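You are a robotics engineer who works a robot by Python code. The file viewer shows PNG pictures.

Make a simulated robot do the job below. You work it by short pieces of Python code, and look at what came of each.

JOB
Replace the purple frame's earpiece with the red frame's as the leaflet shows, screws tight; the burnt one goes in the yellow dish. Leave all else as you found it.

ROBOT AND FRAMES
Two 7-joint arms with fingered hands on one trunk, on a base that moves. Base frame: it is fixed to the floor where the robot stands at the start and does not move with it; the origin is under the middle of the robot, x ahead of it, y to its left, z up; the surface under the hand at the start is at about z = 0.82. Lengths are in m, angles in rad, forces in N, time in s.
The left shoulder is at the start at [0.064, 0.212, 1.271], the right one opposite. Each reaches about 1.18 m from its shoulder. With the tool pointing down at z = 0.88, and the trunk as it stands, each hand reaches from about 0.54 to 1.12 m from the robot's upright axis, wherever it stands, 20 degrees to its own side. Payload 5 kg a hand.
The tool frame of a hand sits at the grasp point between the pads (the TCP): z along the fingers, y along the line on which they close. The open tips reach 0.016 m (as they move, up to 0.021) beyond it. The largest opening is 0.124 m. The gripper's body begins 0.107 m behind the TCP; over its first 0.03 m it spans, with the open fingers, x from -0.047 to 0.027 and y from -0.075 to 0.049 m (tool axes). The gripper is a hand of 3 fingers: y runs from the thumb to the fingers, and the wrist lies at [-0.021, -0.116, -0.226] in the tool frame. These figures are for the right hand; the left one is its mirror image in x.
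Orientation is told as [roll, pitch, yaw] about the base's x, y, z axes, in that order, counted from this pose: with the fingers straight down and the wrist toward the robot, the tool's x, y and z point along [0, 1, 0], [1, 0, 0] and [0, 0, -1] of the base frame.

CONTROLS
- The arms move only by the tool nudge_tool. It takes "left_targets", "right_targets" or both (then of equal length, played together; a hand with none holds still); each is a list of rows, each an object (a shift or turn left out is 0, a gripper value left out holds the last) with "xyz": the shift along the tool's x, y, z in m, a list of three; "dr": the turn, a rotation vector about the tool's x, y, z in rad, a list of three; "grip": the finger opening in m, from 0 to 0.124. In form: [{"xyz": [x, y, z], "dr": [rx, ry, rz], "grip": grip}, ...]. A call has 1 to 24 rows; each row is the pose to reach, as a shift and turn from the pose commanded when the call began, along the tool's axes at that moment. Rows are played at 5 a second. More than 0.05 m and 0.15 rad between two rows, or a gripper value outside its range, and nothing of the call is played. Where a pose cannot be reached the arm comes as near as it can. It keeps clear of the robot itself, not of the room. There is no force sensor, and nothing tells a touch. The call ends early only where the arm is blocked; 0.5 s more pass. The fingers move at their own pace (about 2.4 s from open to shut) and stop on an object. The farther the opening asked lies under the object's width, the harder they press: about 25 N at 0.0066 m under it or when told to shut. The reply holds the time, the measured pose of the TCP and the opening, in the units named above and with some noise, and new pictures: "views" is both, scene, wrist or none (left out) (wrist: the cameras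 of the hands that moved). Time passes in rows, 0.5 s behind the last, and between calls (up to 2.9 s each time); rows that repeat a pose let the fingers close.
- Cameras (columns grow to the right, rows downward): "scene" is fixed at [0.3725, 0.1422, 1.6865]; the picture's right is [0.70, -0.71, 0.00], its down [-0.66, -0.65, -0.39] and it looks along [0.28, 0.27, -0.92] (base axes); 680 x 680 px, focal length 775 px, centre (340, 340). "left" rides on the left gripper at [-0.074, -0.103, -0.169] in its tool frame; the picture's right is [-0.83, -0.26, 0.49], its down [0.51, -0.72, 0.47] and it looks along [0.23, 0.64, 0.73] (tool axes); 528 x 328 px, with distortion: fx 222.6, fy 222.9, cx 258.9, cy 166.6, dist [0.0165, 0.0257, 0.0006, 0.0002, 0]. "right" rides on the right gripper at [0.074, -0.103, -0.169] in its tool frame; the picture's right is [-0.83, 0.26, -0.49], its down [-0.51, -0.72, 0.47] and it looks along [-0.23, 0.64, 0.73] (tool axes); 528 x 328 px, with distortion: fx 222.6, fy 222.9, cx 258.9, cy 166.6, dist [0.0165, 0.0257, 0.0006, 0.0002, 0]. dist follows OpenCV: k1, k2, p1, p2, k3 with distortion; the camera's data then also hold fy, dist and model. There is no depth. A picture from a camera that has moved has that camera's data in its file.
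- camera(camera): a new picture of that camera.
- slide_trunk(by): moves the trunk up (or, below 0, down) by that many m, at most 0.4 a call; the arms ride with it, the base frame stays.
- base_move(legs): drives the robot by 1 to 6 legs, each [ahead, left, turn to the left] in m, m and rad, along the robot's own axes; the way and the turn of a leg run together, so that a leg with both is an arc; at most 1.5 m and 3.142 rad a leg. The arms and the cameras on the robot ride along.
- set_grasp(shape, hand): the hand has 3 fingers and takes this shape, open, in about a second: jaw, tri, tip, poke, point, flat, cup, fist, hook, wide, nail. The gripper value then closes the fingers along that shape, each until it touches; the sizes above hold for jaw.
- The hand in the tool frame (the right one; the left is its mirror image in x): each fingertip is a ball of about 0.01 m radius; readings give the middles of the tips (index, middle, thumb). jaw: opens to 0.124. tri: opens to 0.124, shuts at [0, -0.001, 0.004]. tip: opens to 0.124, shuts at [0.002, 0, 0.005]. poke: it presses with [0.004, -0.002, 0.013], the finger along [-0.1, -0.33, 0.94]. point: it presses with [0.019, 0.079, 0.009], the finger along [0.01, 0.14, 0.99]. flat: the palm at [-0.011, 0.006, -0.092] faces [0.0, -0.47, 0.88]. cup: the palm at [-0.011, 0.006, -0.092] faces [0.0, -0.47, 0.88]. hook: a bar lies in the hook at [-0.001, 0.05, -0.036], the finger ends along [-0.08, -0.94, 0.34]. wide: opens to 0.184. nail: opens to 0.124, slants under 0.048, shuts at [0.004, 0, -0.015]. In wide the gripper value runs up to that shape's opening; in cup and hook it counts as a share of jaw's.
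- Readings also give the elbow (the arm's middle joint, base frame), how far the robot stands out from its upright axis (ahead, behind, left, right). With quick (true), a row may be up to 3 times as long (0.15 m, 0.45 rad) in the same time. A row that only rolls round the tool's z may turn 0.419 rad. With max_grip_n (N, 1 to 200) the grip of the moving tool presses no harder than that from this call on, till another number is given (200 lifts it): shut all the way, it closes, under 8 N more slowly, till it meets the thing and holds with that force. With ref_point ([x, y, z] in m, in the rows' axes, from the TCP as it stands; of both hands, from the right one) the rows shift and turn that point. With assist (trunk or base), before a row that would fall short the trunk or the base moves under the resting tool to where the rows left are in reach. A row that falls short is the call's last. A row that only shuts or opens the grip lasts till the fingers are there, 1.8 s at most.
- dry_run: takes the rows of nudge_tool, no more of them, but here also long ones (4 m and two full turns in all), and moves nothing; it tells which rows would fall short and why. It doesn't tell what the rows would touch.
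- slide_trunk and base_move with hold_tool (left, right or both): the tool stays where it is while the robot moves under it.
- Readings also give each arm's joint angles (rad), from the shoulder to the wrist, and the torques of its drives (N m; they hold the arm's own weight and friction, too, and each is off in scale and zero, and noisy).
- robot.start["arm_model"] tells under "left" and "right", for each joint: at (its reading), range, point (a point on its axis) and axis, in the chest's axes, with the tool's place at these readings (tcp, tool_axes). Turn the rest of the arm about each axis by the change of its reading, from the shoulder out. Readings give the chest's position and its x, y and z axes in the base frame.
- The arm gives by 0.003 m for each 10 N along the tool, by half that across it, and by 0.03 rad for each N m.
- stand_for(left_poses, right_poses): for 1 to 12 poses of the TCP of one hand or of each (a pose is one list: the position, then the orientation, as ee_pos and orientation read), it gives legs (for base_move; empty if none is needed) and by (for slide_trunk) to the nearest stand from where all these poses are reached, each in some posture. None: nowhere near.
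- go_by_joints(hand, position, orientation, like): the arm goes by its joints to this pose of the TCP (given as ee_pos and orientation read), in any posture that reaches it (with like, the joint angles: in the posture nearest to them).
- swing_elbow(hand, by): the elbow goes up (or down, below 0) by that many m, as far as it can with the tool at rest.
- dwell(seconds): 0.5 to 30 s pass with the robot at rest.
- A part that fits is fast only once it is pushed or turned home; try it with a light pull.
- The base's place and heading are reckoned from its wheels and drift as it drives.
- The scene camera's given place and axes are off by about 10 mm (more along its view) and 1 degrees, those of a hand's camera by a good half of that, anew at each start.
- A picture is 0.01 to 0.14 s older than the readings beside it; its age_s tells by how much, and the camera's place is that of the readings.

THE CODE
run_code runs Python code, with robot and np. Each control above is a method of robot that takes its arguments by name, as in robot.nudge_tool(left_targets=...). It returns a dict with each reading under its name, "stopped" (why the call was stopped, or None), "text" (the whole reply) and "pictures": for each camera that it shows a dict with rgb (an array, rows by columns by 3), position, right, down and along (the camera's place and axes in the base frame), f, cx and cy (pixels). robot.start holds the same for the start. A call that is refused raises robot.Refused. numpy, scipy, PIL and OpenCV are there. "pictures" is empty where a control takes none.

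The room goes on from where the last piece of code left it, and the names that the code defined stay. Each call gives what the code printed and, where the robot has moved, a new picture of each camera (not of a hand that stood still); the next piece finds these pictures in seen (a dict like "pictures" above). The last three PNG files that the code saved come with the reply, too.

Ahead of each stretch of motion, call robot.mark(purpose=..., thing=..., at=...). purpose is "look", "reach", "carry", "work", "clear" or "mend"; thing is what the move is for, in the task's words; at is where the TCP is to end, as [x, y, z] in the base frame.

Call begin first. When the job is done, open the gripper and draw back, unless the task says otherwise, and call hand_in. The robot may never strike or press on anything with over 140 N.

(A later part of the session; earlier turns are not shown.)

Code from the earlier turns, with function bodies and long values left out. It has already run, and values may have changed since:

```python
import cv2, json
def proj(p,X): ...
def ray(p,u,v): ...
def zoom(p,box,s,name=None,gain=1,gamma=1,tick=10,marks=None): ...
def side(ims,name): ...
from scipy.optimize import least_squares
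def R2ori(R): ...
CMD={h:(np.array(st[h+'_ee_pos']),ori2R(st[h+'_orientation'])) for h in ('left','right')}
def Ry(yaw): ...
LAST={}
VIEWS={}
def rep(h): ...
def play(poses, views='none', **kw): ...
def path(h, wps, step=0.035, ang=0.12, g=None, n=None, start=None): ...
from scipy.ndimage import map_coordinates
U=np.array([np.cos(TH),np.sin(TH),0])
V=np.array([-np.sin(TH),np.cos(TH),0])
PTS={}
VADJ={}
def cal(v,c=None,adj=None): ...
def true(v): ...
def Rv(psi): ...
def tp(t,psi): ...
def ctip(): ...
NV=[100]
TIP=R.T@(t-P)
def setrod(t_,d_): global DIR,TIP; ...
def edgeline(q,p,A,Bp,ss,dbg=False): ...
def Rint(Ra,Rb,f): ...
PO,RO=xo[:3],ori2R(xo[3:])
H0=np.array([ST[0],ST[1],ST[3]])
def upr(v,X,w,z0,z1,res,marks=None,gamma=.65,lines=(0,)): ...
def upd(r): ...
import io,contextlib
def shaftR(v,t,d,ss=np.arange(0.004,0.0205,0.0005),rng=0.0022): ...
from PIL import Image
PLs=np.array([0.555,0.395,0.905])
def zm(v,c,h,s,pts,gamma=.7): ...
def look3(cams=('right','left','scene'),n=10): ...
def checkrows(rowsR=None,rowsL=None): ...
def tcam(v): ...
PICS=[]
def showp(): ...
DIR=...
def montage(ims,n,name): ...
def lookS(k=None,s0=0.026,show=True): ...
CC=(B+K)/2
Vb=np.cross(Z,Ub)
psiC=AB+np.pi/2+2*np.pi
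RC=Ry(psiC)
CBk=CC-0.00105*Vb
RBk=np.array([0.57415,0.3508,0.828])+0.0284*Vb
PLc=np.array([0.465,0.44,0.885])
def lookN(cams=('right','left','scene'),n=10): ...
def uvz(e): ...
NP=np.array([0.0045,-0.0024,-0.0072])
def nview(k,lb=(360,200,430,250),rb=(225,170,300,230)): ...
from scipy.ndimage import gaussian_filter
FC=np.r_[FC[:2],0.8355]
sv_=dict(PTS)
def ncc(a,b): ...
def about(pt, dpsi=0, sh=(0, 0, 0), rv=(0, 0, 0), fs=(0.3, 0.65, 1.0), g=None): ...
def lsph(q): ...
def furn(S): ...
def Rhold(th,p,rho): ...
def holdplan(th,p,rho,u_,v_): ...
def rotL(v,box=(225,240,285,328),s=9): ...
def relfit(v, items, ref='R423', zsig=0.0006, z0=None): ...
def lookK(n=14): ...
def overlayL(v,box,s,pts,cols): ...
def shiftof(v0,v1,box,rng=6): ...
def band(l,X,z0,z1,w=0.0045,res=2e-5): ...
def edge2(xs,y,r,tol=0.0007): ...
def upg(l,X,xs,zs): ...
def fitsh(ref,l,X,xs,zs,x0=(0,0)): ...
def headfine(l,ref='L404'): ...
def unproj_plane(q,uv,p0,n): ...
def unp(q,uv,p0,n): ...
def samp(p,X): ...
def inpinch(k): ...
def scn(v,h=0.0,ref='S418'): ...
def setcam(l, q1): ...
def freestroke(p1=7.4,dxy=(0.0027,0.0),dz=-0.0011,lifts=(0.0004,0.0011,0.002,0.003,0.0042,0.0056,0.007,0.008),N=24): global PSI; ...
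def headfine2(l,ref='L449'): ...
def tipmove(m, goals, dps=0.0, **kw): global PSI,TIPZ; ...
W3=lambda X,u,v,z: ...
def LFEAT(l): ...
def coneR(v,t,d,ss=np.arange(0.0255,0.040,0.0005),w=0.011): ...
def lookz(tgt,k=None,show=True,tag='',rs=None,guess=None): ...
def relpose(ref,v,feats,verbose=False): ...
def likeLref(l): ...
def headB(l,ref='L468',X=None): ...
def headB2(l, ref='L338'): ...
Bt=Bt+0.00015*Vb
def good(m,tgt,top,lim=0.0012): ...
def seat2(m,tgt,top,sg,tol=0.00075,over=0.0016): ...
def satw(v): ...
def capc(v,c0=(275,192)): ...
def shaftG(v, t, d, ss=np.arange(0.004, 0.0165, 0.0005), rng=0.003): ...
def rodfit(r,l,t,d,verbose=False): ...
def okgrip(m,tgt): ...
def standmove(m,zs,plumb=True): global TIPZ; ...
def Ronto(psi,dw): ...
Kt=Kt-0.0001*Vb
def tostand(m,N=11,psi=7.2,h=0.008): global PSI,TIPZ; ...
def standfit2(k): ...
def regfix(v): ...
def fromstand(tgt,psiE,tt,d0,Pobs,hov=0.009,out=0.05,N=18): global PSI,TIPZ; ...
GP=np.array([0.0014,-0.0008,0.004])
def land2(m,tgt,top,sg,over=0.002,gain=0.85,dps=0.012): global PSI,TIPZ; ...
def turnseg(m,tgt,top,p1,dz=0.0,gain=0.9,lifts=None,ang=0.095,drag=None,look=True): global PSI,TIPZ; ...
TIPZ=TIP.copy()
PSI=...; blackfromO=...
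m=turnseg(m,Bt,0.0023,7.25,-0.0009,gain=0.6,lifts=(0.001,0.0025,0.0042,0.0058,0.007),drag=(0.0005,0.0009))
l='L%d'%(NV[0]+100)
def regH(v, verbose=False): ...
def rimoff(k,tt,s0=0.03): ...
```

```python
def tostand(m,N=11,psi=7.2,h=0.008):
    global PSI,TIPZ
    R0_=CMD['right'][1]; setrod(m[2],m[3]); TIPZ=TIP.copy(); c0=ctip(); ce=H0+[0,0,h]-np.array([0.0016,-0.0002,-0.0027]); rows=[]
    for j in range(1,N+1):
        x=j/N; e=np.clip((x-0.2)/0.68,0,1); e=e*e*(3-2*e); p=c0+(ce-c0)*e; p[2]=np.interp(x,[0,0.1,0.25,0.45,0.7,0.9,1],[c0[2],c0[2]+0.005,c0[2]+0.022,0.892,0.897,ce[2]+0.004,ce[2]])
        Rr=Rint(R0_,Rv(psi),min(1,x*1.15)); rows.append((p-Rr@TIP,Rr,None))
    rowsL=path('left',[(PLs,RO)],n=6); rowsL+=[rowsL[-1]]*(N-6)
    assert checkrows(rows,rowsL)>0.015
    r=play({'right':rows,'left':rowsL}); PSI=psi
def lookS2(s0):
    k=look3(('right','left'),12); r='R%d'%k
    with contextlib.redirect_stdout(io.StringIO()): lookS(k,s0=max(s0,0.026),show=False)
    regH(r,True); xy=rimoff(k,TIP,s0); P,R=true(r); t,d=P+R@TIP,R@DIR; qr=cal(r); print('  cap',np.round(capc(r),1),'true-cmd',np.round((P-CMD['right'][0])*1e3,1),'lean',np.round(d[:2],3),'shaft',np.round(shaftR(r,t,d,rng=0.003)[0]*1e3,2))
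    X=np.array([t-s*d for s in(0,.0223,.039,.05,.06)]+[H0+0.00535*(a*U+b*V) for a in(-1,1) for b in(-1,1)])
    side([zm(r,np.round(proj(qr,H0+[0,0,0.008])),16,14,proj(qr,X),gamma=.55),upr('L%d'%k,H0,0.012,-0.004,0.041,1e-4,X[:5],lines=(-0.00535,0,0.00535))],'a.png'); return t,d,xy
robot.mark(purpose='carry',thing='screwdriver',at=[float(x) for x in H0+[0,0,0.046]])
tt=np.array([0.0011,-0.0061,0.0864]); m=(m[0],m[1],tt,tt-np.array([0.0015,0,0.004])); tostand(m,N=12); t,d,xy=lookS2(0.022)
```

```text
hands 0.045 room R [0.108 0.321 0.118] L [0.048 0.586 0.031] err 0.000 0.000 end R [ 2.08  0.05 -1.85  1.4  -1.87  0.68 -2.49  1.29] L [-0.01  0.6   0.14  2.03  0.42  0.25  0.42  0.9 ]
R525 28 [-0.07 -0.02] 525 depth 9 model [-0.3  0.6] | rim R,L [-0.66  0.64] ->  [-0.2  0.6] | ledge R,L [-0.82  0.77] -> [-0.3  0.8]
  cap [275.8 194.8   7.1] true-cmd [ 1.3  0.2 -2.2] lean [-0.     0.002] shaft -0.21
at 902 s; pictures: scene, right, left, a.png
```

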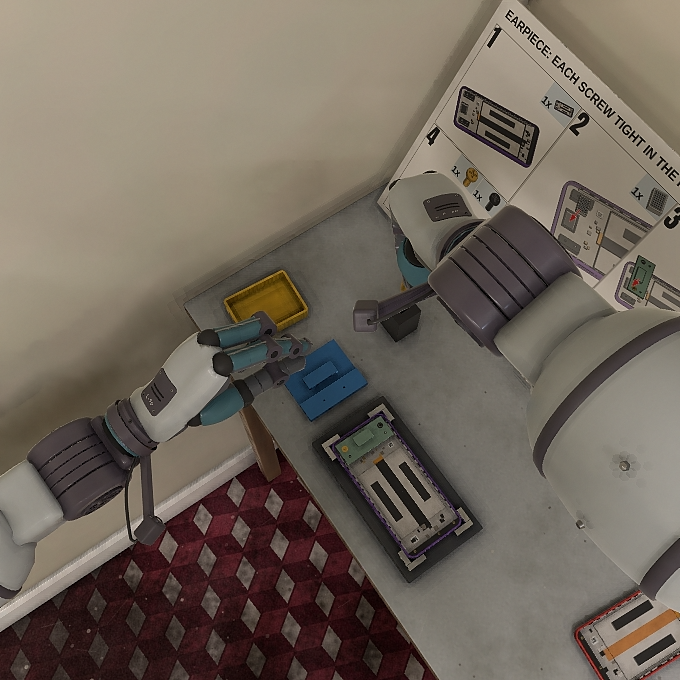

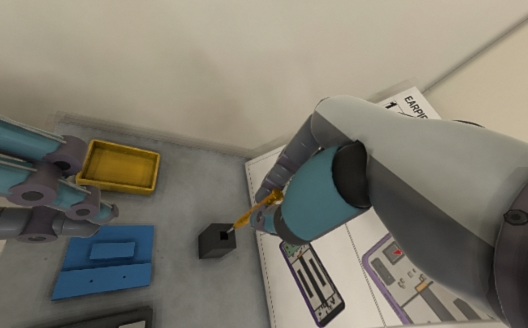

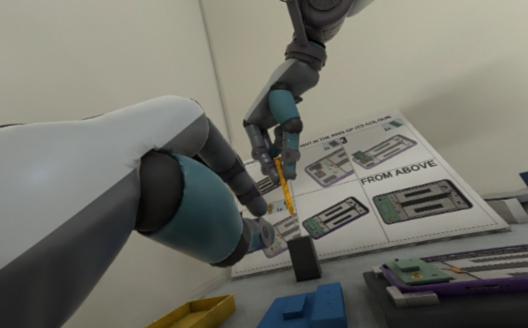

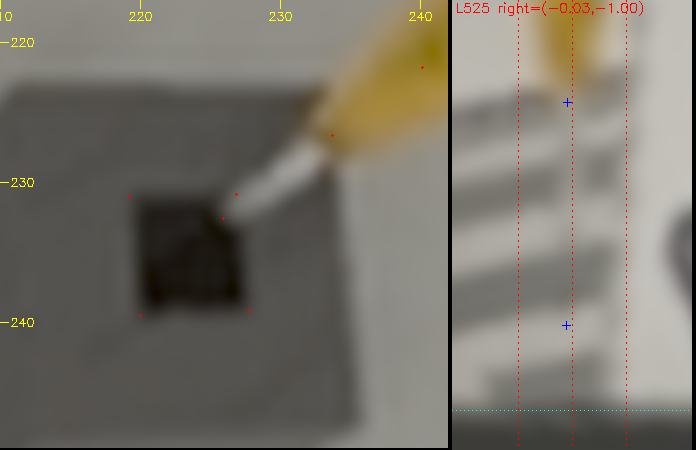

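```python
P0,R0_=CMD['right']; sh=np.array([-0.0001,-0.0007,0])
play({'right':[(P0+sh*f+[0,0,-z*1e-3],R0_,None) for f,z in((0.7,2),(1,7),(1,15),(1,24),(1,30),(1,32.5))]}); t,d,xy=lookS2(0.028)
```

```text
R526 5 [-0.66  0.09] 526 depth -25 model [-0.7 -0.5] | rim R,L [ 0.56 -0.86] ->  [-0.6 -0.8] | ledge R,L [ 0.42 -0.53] -> [-0.2 -0.5]
  cap [275.8 194.9   7.1] true-cmd [ 1.1 -0.3 -2.8] lean [-0.     0.003] shaft -1.59
at 904 s; pictures: scene, right, a.png
```

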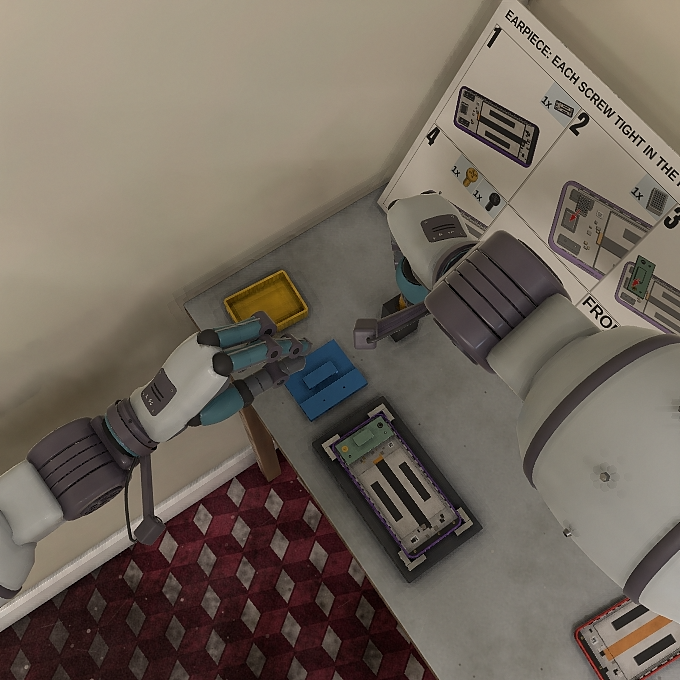

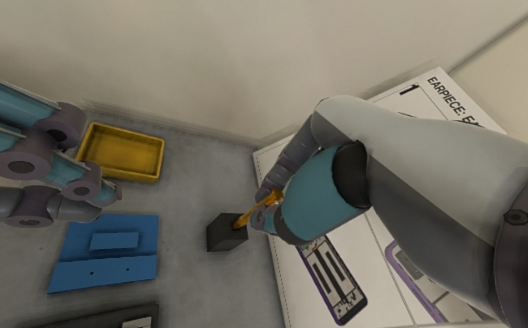

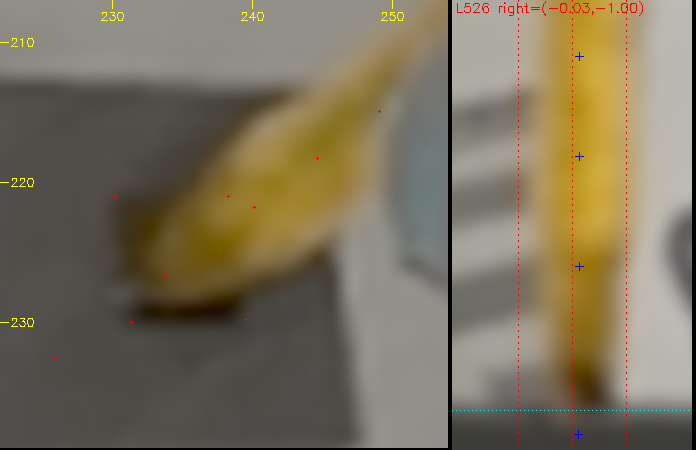

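```python
P0,R0_=CMD['right']; sh=np.array([0.0,0.0006,0])
play({'right':[(P0+sh+[0,0,-z*1e-3],R0_,None) for z in(0.5,2.5,5,7)]}); t,d,xy=lookS2(0.036); print(LAST['right_ee_pos'],CMD['right'][0],LAST['right_joint torques'])
```

```text
527 depth -32 model [-0.4 -0.1] | rim R,L [ 0.45 -0.5 ] ->  [-0.1 -0.5] | ledge R,L [ 0.31 -0.39] -> [-0.1 -0.4]
  cap [275.7 194.9   7.2] true-cmd [ 1.3 -0.5 -2.8] lean [-0.     0.004] shaft 1.18
[0.6937, 0.3549, 0.9294] [0.6918 0.3565 0.9301] [46.19, 0.97, 19.29, -3.55, -0.18, -0.99, 0.32]
at 905 s; pictures: scene, right, a.png
```

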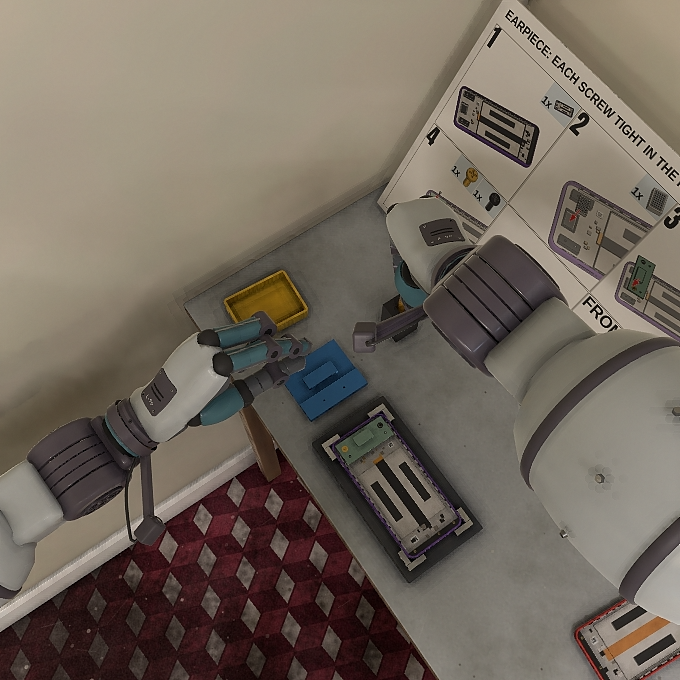

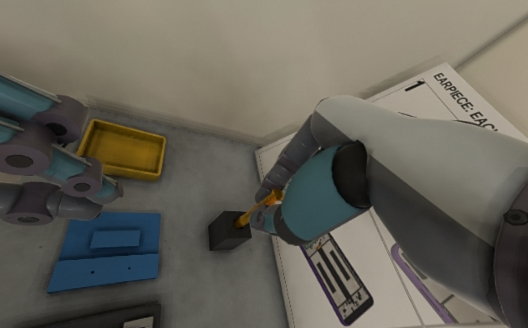

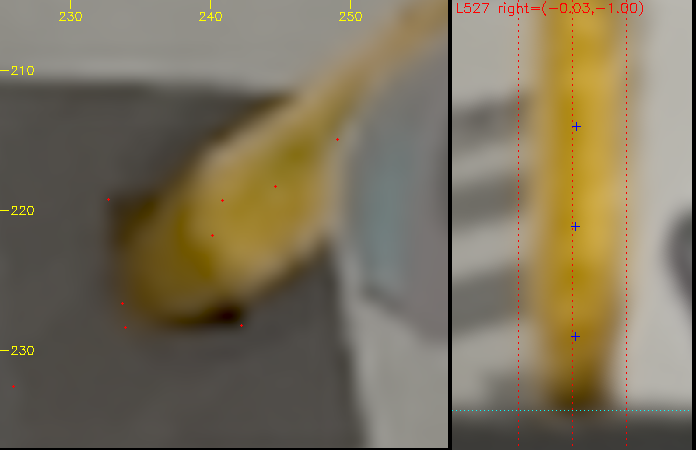

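```python
print(NP,psiC,np.round(R2ori(RC),3),CBk)
ims=[]
for k_ in(423,424,425,426,427,429,432,435,436,438):
    v='R%d'%k_; q=tcam(v); q['fl']=VIEWS[v]['fl']; xs=np.arange(0.04,-0.035,-2e-4); ys=np.arange(0.022,-0.025,-2e-4); X=np.zeros((len(ys),len(xs),3)); X[...,0]=xs[None]; X[...,1]=ys[:,None]; X[...,2]=-0.0055
    uv=proj(q,X).astype(np.float32); im=cv2.remap(VIEWS[v]['fl'].astype(np.float32),uv[...,0],uv[...,1],cv2.INTER_LANCZOS4); im=np.ascontiguousarray((np.clip(im/255,0,1)**0.7*255).astype(np.uint8))
    for y in(0.01,0,-0.01,-0.02): im[int((0.022-y)/2e-4),::5]=(255,255,0)
    for x in(0.03,0.02,0.01,0): im[::5,int((0.04-x)/2e-4)]=(255,255,0)
    cv2.putText(im,'%d %.3f'%(k_,VIEWS[v]['log']['right_orientation'][2]),(3,14),0,.5,(255,0,0),1); ims.append(im)
montage(ims,4,'a.png')
```

```text
[ 0.0045 -0.0024 -0.0072] 7.6669816339744825 [0.    0.    1.384] [0.5571 0.2876 0.8417]
at 905 s; pictures: a.png
```

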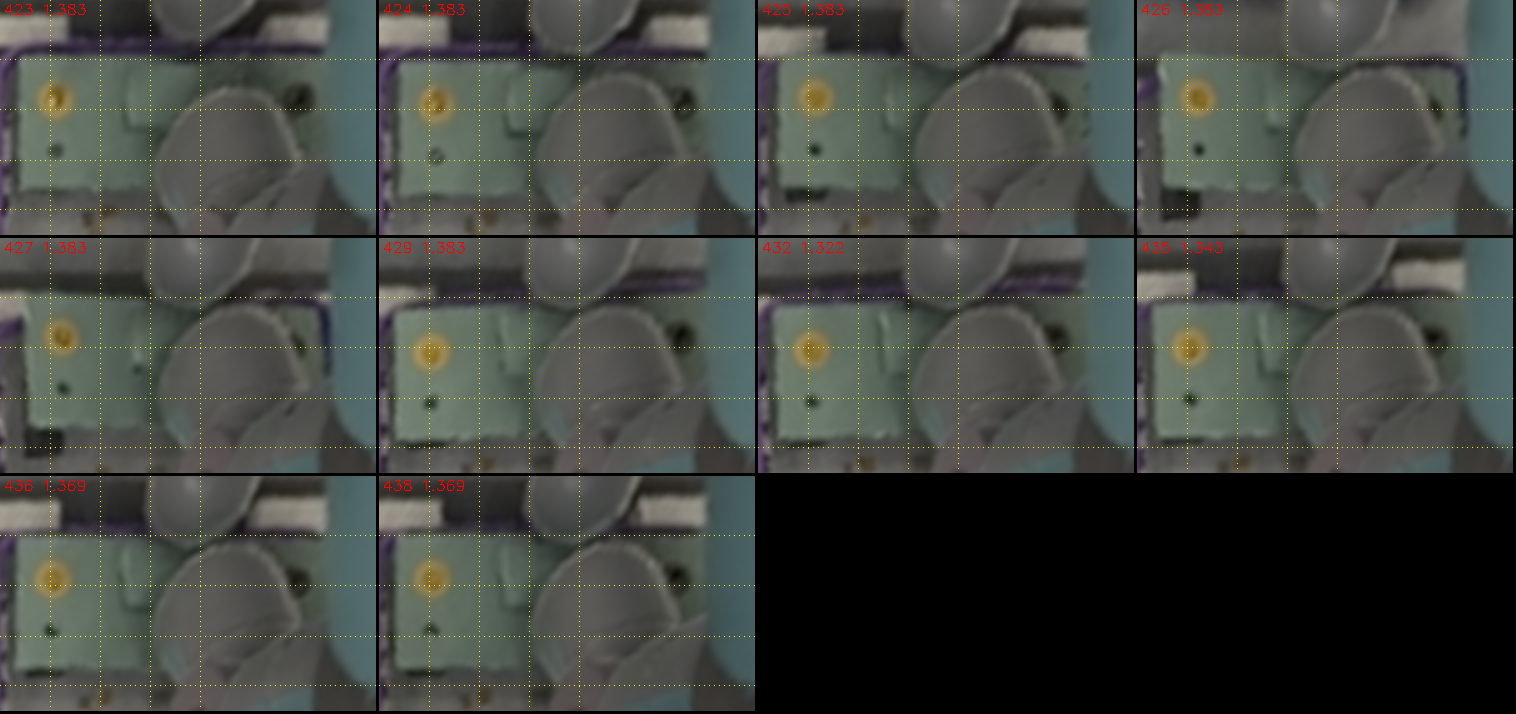

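```python
P0,R0_=CMD['right']
play({'right':[(P0+[0,0,-z*1e-3],R0_,None) for z in(3,7,10,11)]})
robot.mark(purpose='clear',thing='screwdriver',at=[float(x) for x in CMD['right'][0]+[0,0,0.045]])
r=upd(robot.set_grasp(shape='nail',hand='right')); print(r['stopped'])
CCt=(Kt+Bt)/2; CBt=CCt-0.00105*Vb; NP=np.array([0.0046,-0.001,-0.0072]); psiP=7.625; RP=Ry(psiP); biasN=np.array([0.0007,-0.0015,-0.0013])
Ph=CBt+[0,0,0.0065]-RP@NP-biasN; P0,R0_=CMD['right']
wps=[(P0+[-0.003,-0.002,0.03],R0_),(P0+[-0.03,-0.018,0.046],Rint(R0_,RP,0.2)),(Ph+[0.03,0.012,0.07],Rint(R0_,RP,0.8)),(Ph+[0,0,0.022],RP),(Ph,RP)]
rows=path('right',wps,step=0.024,ang=0.1); n=len(rows); gs=np.interp(np.arange(n),[0,3,n-4,n],[0.11,0.10,0.0105,0.0105]); rows=[(a,b,float(g_)) for (a,b,_),g_ in zip(rows,gs)]
rowsL=path('left',[(PLc,RO)],n=7); rowsL+=[rowsL[-1]]*(n-7); print(n,np.round([x[0] for x in rows],3).tolist())
if checkrows(rows,rowsL)>0.015:
    robot.mark(purpose='reach',thing='cover',at=[float(x) for x in Ph-[0,0,0.0065]])
    r=play({'right':rows,'left':rowsL},max_grip_n=5); PSI=psiP; k,P,R=lookN(); print('pinch - block',uvz(P+R@NP-CBt),LAST['right_finger_gap'],LAST['right_fingertips'],LAST['right_joint angles']); nview(k)
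```

```text
None
13 [[0.691, 0.356, 0.934], [0.689, 0.355, 0.948], [0.679, 0.349, 0.959], [0.661, 0.338, 0.965], [0.645, 0.329, 0.961], [0.627, 0.319, 0.949], [0.611, 0.311, 0.934], [0.595, 0.303, 0.918], [0.582, 0.297, 0.903], [0.569, 0.292, 0.886], [0.561, 0.289, 0.87], [0.561, 0.289, 0.855], [0.561, 0.289, 0.842]]
hands 0.116 room R [0.109 0.309 0.019] L [0.024 0.585 0.033] err 0.000 0.000 end R [ 2.01  0.17 -1.99  1.65 -1.8   0.52 -2.85  1.25] L [-0.26  0.64  0.27  2.06  0.43  0.43  0.47  0.95]
R528 ['hole1', 'sp4', 'sp6', 'brass', 'pinb'] n 5 rms 0.15 [-1.4 -0.4 -1.2  0.3 -0.1  0.1]
528 true-cmd [ 0.1 -2.  -1. ] rot [ 2.  6. -2.]
pinch - block [-0.43 -0.61  6.81] 0.0129 [[0.0052, 0.0153, -0.0141], [-0.0131, -0.0033, -0.0568], [0.0031, -0.0187, -0.0169]] [1.953, 0.188, -1.939, 1.646, -1.808, 0.564, -2.887]
at 910 s; pictures: scene, right, left, a.png
```

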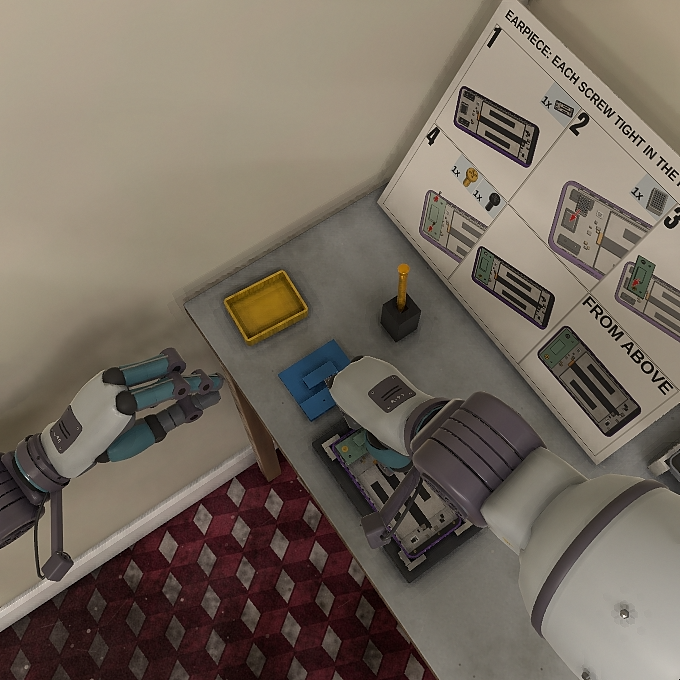

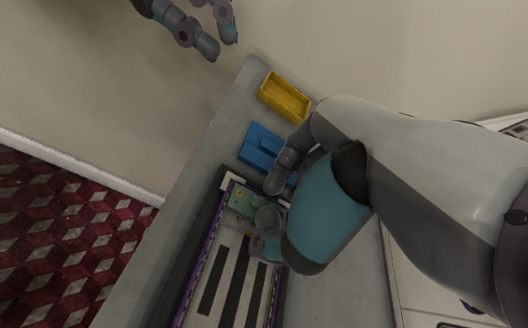

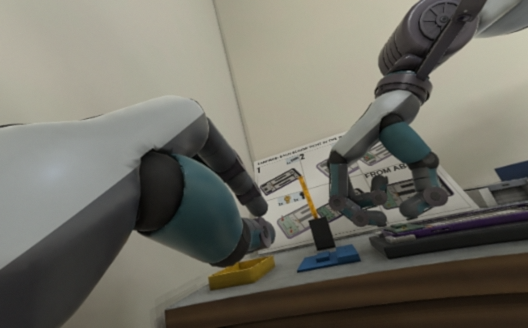

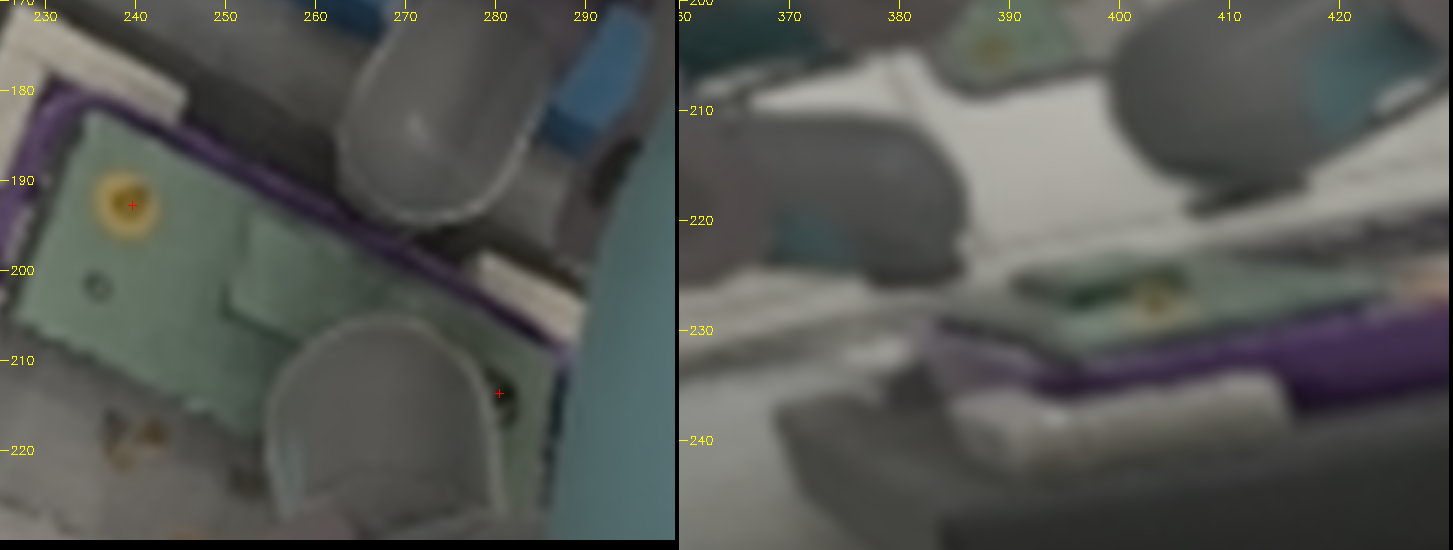

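```python
import inspect
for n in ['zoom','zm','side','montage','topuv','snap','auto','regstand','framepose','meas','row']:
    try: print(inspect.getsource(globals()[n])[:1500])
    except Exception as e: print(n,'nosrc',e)
print(PTS); print(sv_); print(NP, CMD['right'][0], psiP, LAST['right_fingertips'],LAST['right_finger_gap'])
print(Bt,Kt,CCt,CBt,CC,FC,RBk)
ims=[VIEWS[c+'528']['fl'].clip(0,255).astype(np.uint8) for c in 'RL' if c+'528' in VIEWS]
side([np.array(Image.fromarray(i).resize((1056,656),Image.LANCZOS)) for i in ims],'a.png')
print([k for k in VIEWS if k.endswith('528')])
Image.fromarray(VIEWS['S528']['fl'].clip(0,255).astype(np.uint8)).resize((1020,1020),Image.LANCZOS).save('b.png')
```

```text
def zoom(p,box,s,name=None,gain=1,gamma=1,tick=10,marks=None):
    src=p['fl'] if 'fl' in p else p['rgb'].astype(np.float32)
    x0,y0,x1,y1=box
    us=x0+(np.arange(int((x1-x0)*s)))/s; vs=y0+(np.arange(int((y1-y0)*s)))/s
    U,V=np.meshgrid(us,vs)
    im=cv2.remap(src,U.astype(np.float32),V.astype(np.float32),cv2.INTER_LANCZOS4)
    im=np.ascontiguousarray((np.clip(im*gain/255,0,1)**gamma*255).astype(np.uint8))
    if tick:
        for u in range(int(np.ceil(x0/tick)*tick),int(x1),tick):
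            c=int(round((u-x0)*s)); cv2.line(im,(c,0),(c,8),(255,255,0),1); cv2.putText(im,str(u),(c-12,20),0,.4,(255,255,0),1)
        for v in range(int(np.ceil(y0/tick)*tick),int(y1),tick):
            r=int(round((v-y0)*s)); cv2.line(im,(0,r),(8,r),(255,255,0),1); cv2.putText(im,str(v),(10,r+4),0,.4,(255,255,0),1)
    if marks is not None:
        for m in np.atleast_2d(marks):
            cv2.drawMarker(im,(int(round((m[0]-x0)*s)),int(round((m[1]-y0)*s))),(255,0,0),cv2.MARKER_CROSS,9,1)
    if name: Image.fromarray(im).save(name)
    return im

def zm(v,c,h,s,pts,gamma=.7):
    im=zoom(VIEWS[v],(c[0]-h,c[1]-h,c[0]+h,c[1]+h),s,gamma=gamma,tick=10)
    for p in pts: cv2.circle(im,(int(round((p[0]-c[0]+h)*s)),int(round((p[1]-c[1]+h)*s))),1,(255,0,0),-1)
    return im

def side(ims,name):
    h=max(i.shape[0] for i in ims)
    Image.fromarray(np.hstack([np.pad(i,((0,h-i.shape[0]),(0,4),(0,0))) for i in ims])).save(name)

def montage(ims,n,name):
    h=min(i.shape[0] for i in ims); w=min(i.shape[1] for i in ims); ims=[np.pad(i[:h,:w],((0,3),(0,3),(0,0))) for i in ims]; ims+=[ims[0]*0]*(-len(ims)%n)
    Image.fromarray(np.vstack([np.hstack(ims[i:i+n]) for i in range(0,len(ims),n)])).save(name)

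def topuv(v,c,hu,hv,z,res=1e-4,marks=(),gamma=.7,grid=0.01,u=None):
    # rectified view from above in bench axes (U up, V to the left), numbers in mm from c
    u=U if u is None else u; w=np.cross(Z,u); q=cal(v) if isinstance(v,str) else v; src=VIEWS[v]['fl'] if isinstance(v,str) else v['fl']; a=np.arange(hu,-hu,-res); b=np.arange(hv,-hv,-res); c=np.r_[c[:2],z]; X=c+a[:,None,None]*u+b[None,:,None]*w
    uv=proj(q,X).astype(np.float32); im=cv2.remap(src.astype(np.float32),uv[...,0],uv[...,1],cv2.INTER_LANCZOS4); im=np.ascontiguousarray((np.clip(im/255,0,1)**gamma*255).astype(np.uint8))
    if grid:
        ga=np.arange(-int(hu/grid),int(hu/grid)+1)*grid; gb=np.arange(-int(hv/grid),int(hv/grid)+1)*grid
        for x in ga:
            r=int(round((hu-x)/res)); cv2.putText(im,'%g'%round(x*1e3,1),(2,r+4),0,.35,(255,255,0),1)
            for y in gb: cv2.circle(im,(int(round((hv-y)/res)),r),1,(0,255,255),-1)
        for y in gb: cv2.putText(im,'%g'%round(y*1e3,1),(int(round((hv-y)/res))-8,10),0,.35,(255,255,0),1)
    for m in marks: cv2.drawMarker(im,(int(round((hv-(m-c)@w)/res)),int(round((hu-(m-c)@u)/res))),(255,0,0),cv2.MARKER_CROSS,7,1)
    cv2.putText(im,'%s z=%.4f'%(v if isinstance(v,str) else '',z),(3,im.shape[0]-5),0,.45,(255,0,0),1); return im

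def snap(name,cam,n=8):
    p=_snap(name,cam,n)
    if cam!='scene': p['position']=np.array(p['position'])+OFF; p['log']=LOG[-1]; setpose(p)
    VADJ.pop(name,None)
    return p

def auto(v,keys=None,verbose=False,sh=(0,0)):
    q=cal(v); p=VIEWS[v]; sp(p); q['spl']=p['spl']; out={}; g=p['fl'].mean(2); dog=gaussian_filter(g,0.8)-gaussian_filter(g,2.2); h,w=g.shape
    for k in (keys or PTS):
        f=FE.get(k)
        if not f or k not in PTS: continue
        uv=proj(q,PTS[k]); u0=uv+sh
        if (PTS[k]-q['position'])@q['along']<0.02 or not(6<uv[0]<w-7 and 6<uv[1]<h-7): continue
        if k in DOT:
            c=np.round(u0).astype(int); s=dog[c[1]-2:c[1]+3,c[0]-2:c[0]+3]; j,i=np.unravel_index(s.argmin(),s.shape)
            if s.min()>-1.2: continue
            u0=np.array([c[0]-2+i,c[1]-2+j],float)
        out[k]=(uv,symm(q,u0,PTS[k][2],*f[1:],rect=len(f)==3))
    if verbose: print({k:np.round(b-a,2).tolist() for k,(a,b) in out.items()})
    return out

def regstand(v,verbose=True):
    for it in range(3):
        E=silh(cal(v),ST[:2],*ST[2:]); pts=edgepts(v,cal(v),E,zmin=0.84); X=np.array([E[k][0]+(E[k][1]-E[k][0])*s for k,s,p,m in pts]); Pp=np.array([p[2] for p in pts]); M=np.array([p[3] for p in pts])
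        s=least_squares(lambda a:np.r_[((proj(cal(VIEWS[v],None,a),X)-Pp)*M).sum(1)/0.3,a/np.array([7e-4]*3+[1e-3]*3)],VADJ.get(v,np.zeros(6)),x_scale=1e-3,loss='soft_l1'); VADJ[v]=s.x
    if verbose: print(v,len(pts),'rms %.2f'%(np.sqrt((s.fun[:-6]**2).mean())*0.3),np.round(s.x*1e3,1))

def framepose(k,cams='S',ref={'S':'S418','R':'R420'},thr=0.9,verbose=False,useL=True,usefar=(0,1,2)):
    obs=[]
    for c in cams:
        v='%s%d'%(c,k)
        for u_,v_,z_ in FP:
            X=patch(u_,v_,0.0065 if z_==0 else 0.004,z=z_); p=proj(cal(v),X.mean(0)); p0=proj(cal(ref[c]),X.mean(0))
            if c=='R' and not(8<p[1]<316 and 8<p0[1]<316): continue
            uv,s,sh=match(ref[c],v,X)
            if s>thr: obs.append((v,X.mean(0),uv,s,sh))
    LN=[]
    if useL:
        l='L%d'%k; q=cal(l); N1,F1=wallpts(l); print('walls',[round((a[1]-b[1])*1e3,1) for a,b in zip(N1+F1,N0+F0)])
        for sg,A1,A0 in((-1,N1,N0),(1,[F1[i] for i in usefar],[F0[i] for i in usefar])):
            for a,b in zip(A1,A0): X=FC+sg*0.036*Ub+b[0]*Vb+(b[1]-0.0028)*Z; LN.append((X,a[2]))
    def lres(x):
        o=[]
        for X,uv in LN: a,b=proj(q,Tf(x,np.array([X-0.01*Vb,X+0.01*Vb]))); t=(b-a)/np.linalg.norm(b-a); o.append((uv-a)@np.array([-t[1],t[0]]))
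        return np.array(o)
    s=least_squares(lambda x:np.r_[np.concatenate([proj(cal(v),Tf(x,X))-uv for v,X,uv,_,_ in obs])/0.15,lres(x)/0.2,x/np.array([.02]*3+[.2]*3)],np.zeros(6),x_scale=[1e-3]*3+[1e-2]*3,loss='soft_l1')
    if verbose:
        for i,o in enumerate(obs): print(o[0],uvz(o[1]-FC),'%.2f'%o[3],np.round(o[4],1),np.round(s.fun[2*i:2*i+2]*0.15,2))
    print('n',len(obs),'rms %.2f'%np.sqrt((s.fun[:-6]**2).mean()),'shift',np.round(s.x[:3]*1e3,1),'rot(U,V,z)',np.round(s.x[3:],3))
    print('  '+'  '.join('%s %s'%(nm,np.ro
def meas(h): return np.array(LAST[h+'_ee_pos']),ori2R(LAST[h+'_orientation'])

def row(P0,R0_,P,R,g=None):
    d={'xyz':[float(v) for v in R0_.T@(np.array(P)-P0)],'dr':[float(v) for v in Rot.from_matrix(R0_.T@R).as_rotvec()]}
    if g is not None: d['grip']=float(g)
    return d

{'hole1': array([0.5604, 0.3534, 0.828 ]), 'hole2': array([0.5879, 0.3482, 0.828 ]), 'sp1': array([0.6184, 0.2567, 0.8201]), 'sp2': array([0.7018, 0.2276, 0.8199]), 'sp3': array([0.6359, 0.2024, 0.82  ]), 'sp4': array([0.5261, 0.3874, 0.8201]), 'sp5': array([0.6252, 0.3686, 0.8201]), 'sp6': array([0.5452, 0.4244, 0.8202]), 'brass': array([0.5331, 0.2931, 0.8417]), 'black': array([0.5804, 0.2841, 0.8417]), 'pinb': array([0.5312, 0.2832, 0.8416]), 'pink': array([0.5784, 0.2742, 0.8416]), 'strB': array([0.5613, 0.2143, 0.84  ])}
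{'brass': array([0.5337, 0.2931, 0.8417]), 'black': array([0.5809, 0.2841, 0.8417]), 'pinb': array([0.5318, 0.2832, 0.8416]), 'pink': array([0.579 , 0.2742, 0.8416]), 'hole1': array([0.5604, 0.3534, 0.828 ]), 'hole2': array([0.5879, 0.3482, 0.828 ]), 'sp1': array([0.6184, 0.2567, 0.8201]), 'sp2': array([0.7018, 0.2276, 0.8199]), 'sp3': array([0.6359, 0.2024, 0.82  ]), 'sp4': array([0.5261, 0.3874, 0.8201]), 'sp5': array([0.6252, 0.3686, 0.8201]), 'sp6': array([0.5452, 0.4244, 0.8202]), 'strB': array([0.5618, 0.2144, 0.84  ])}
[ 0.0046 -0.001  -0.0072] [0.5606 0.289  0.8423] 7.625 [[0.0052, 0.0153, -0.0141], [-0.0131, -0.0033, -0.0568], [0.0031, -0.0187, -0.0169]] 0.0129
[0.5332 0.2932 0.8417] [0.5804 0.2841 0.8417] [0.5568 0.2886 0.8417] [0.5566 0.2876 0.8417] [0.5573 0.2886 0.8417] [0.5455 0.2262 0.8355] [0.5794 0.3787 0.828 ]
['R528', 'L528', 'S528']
at 910 s; pictures: b.png
```

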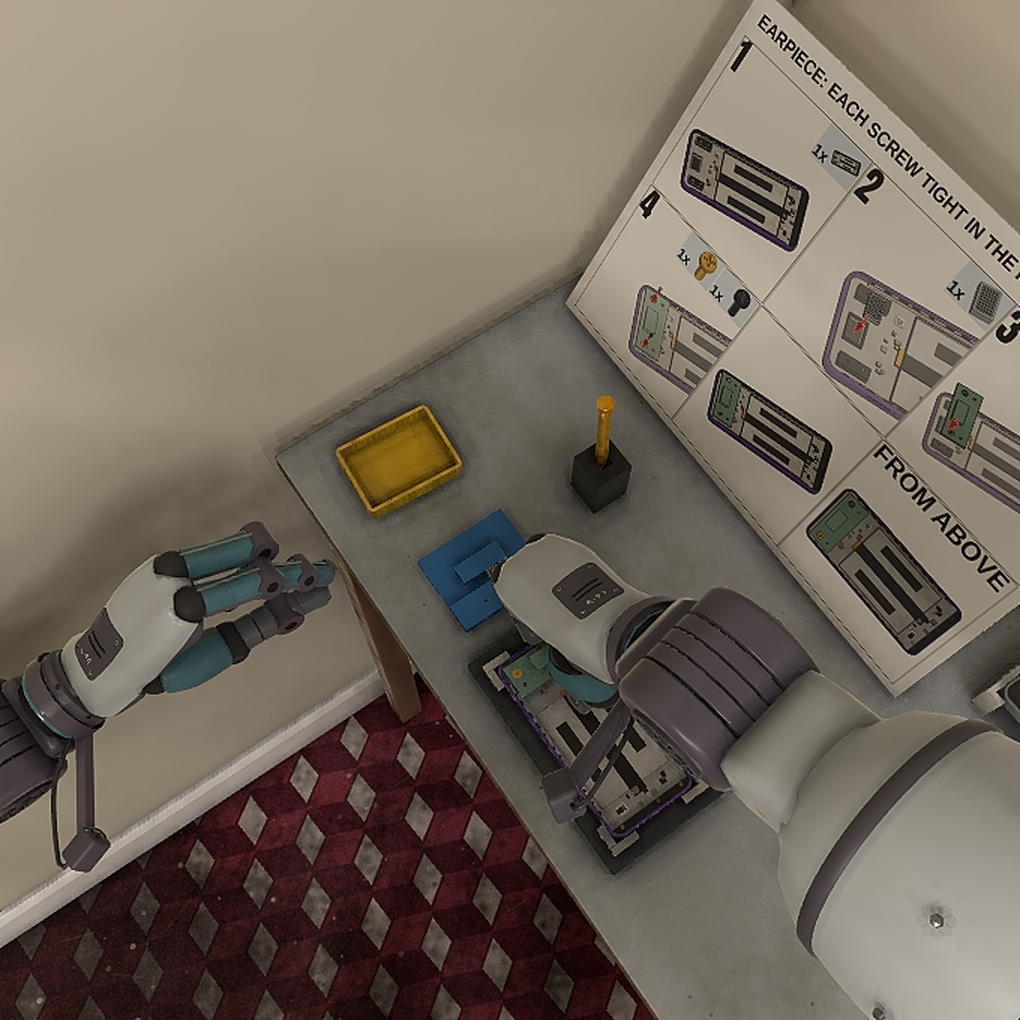

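```python
side([zoom(VIEWS['R528'],(0,0,528,328),1.9,gamma=.7,tick=50),],'c.png')
side([zoom(VIEWS['L528'],(0,0,528,328),1.9,gamma=.7,tick=50),],'d.png')
side([zoom(VIEWS['R528'],(215,165,315,245),7,gamma=.7),zoom(VIEWS['L528'],(350,190,440,260),8,gamma=.7)],'e.png')
```

```text
at 910 s; pictures: c.png, d.png, e.png
```

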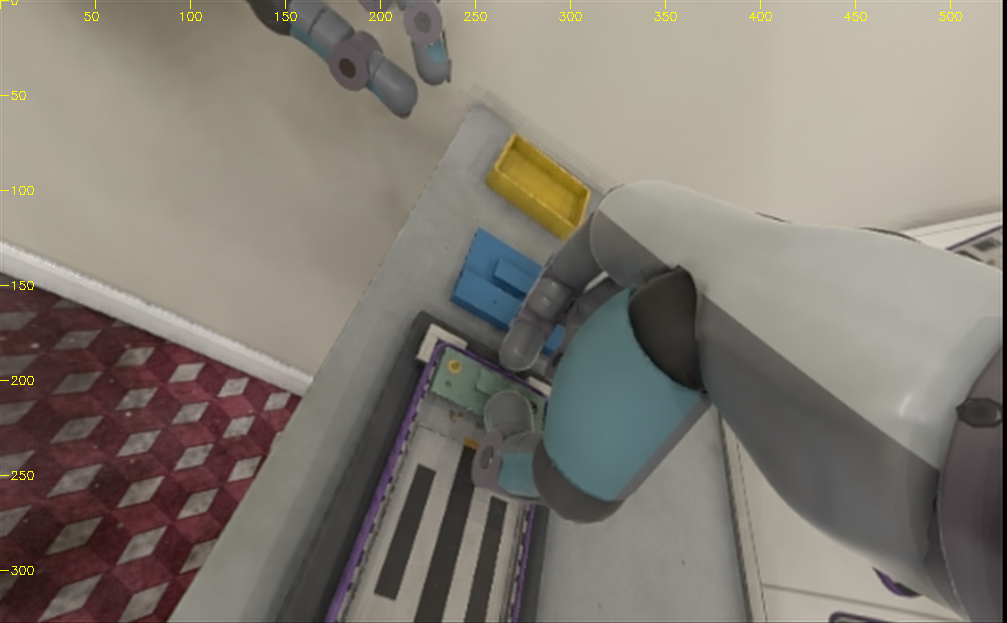

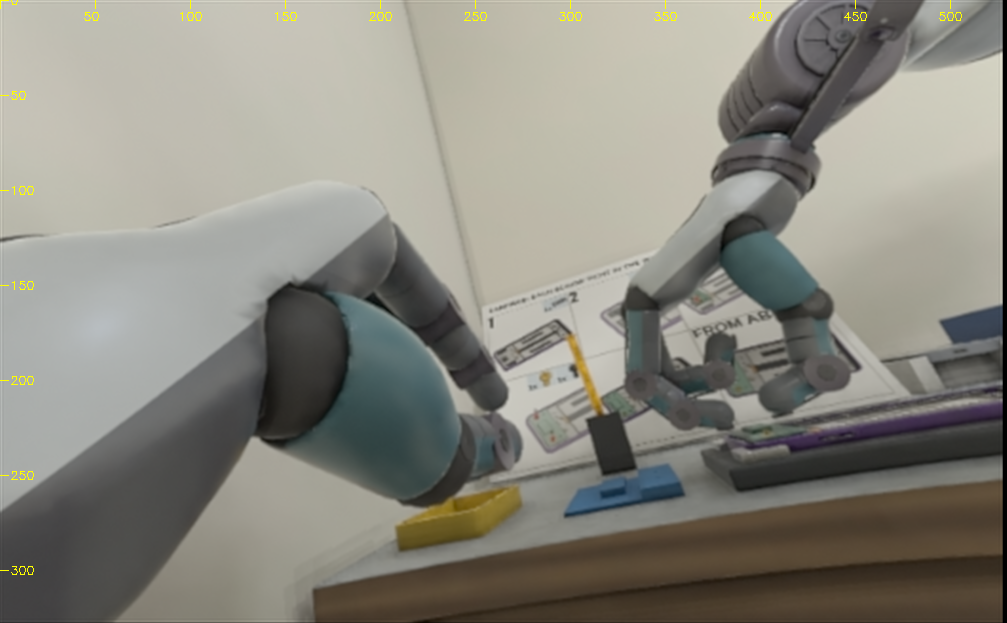

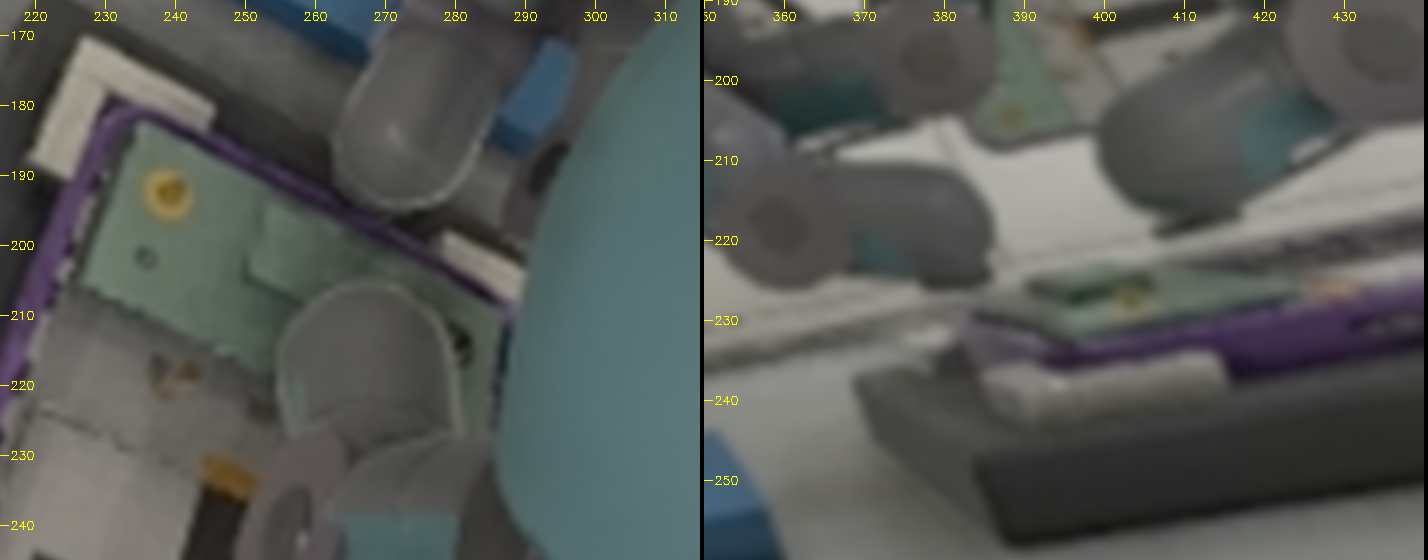

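```python
robot.mark(purpose='reach',thing='green cover',at=[float(x) for x in CMD['right'][0]+[0,0,-0.0066]])
play({'right':about(NP,0,(0.4,0.6,-6.6),fs=(0.4,0.8,1.0))}); rep('right')
k,P,R=lookN(); print('pinch-block',uvz(P+R@NP-CBt), LAST['right_fingertips'])
side([zoom(VIEWS['R%d'%k],(215,165,315,245),7,gamma=.7),zoom(VIEWS['L%d'%k],(350,190,440,260),8,gamma=.7)],'e.png')
```

```text
right t 910.8 pos [0.562  0.2874 0.8359] ori [0.008, -0.001, 1.338] err mm [ 0.9 -2.2  0.2] rot mrad [ 3.  8. -4.] gap 0.0114 elbow [0.4876, -0.2378, 1.2253] 
   q [1.944, 0.187, -1.943, 1.639, -1.815, 0.559, -2.889] tau [42.46, -0.83, 19.01, -0.03, -0.03, -1.02, 0.21] stopped None
R529 ['hole1', 'sp4', 'sp6', 'brass', 'pinb'] n 5 rms 0.19 [-0.7 -0.5 -0.8  0.6 -0.2 -0.7]
529 true-cmd [ 0.1 -2.9 -0.8] rot [ 3.  6. -4.]
pinch-block [ 0.11 -0.92  0.44] [[0.0051, 0.0152, -0.0143], [-0.012, -0.0041, -0.0566], [0.0034, -0.0179, -0.0169]]
at 911 s; pictures: scene, right, e.png
```

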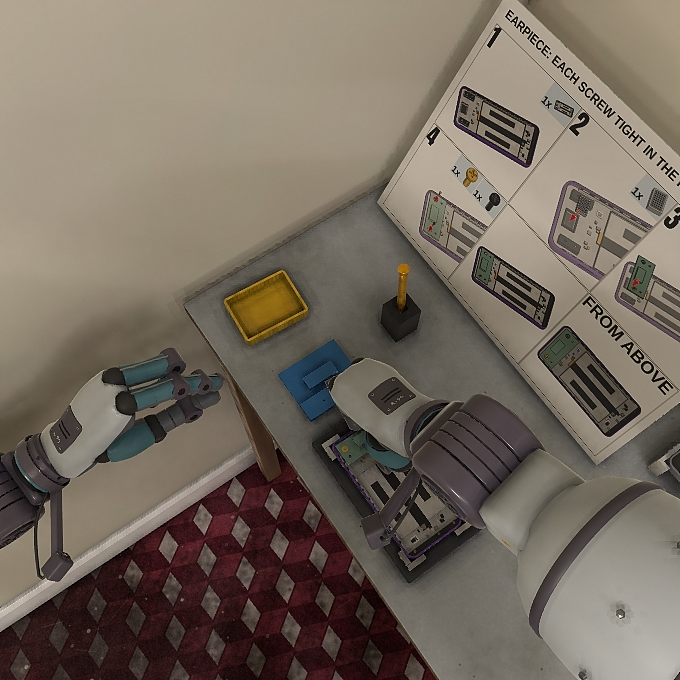

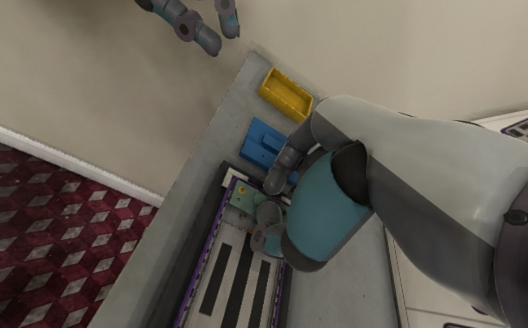

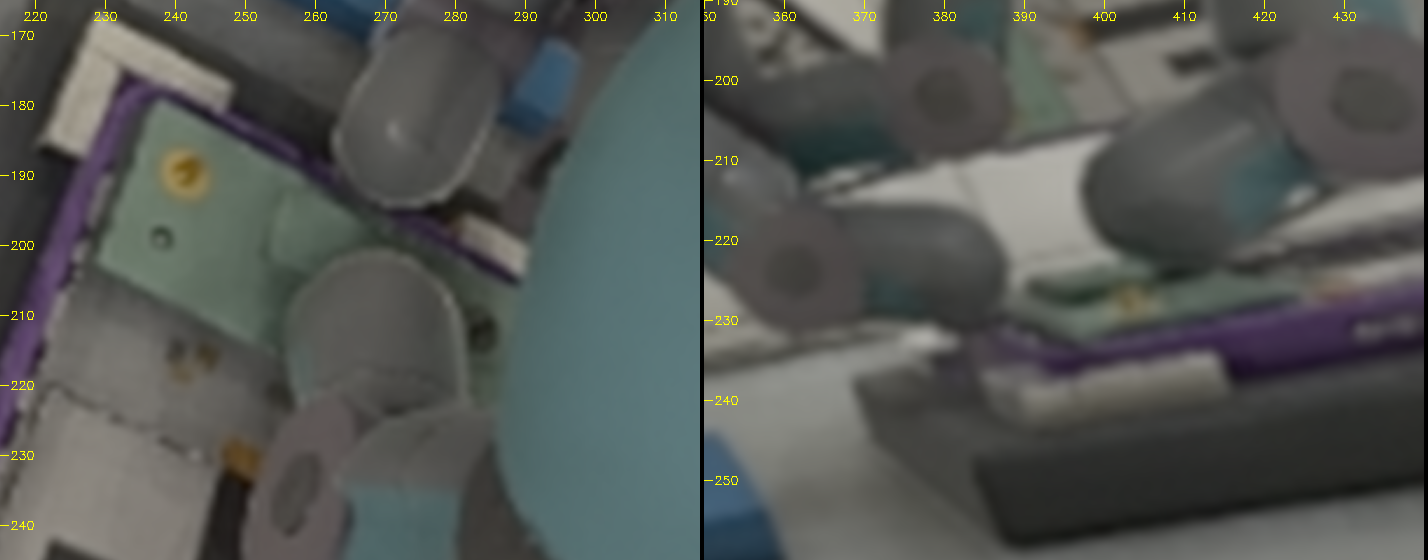

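```python
robot.mark(purpose='reach',thing='green cover',at=[float(x) for x in CMD['right'][0]])
r0=about(NP,0,(0.0,0.7,0.0),fs=(1.0,))[0]
play({'right':[r0,(r0[0],r0[1],0.0),(r0[0],r0[1],0.0)]},max_grip_n=5); rep('right')
k,P,R=lookN(); print('pinch-block',uvz(P+R@NP-CBt), LAST['right_fingertips'])
side([zoom(VIEWS['R%d'%k],(215,165,315,245),7,gamma=.7),zoom(VIEWS['L%d'%k],(350,190,440,260),8,gamma=.7)],'e.png')
scn('S%d'%k)
```

```text
right t 912.4 pos [0.5624 0.2877 0.8363] ori [0.008, -0.001, 1.338] err mm [ 1.2 -2.5  0.6] rot mrad [ 3.  8. -4.] gap 0.0067 elbow [0.4898, -0.2339, 1.2259] 
   q [1.944, 0.185, -1.943, 1.637, -1.815, 0.559, -2.889] tau [43.52, -0.04, 19.76, 0.99, 0.33, -1.45, 0.19] stopped None
R530 ['hole1', 'hole2', 'sp4', 'sp6', 'brass'] n 5 rms 0.17 [-0.4 -0.6 -0.8  0.2 -0.6 -0.5]
530 true-cmd [ 0.6 -3.2 -0.5] rot [ 2.  5. -4.]
pinch-block [ 0.7  -0.4   0.77] [[0.0069, 0.0125, -0.0149], [-0.0119, -0.0045, -0.0662], [0.0031, -0.0149, -0.0163]]
S530 brackets [-0.05  0.02] {'strip top': ([-0.43, 0.1], np.float64(0.98)), 'strip bot': ([-0.54, -2.06], np.float64(0.78)), 'caps': ([-0.31, -0.0], np.float64(0.93)), 'cB': ([-0.15, 1.74], np.float64(0.72)), 'ringB': ([-0.52, 0.4], np.float64(0.81)), 'block': ([3.45, 14.82], np.float64(0.26)), 'ringK': ([1.37, 9.72], np.float64(0.68)), 'cK': ([1.7, 0.82], np.float64(0.52))}
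at 912 s; pictures: scene, right, e.png
```

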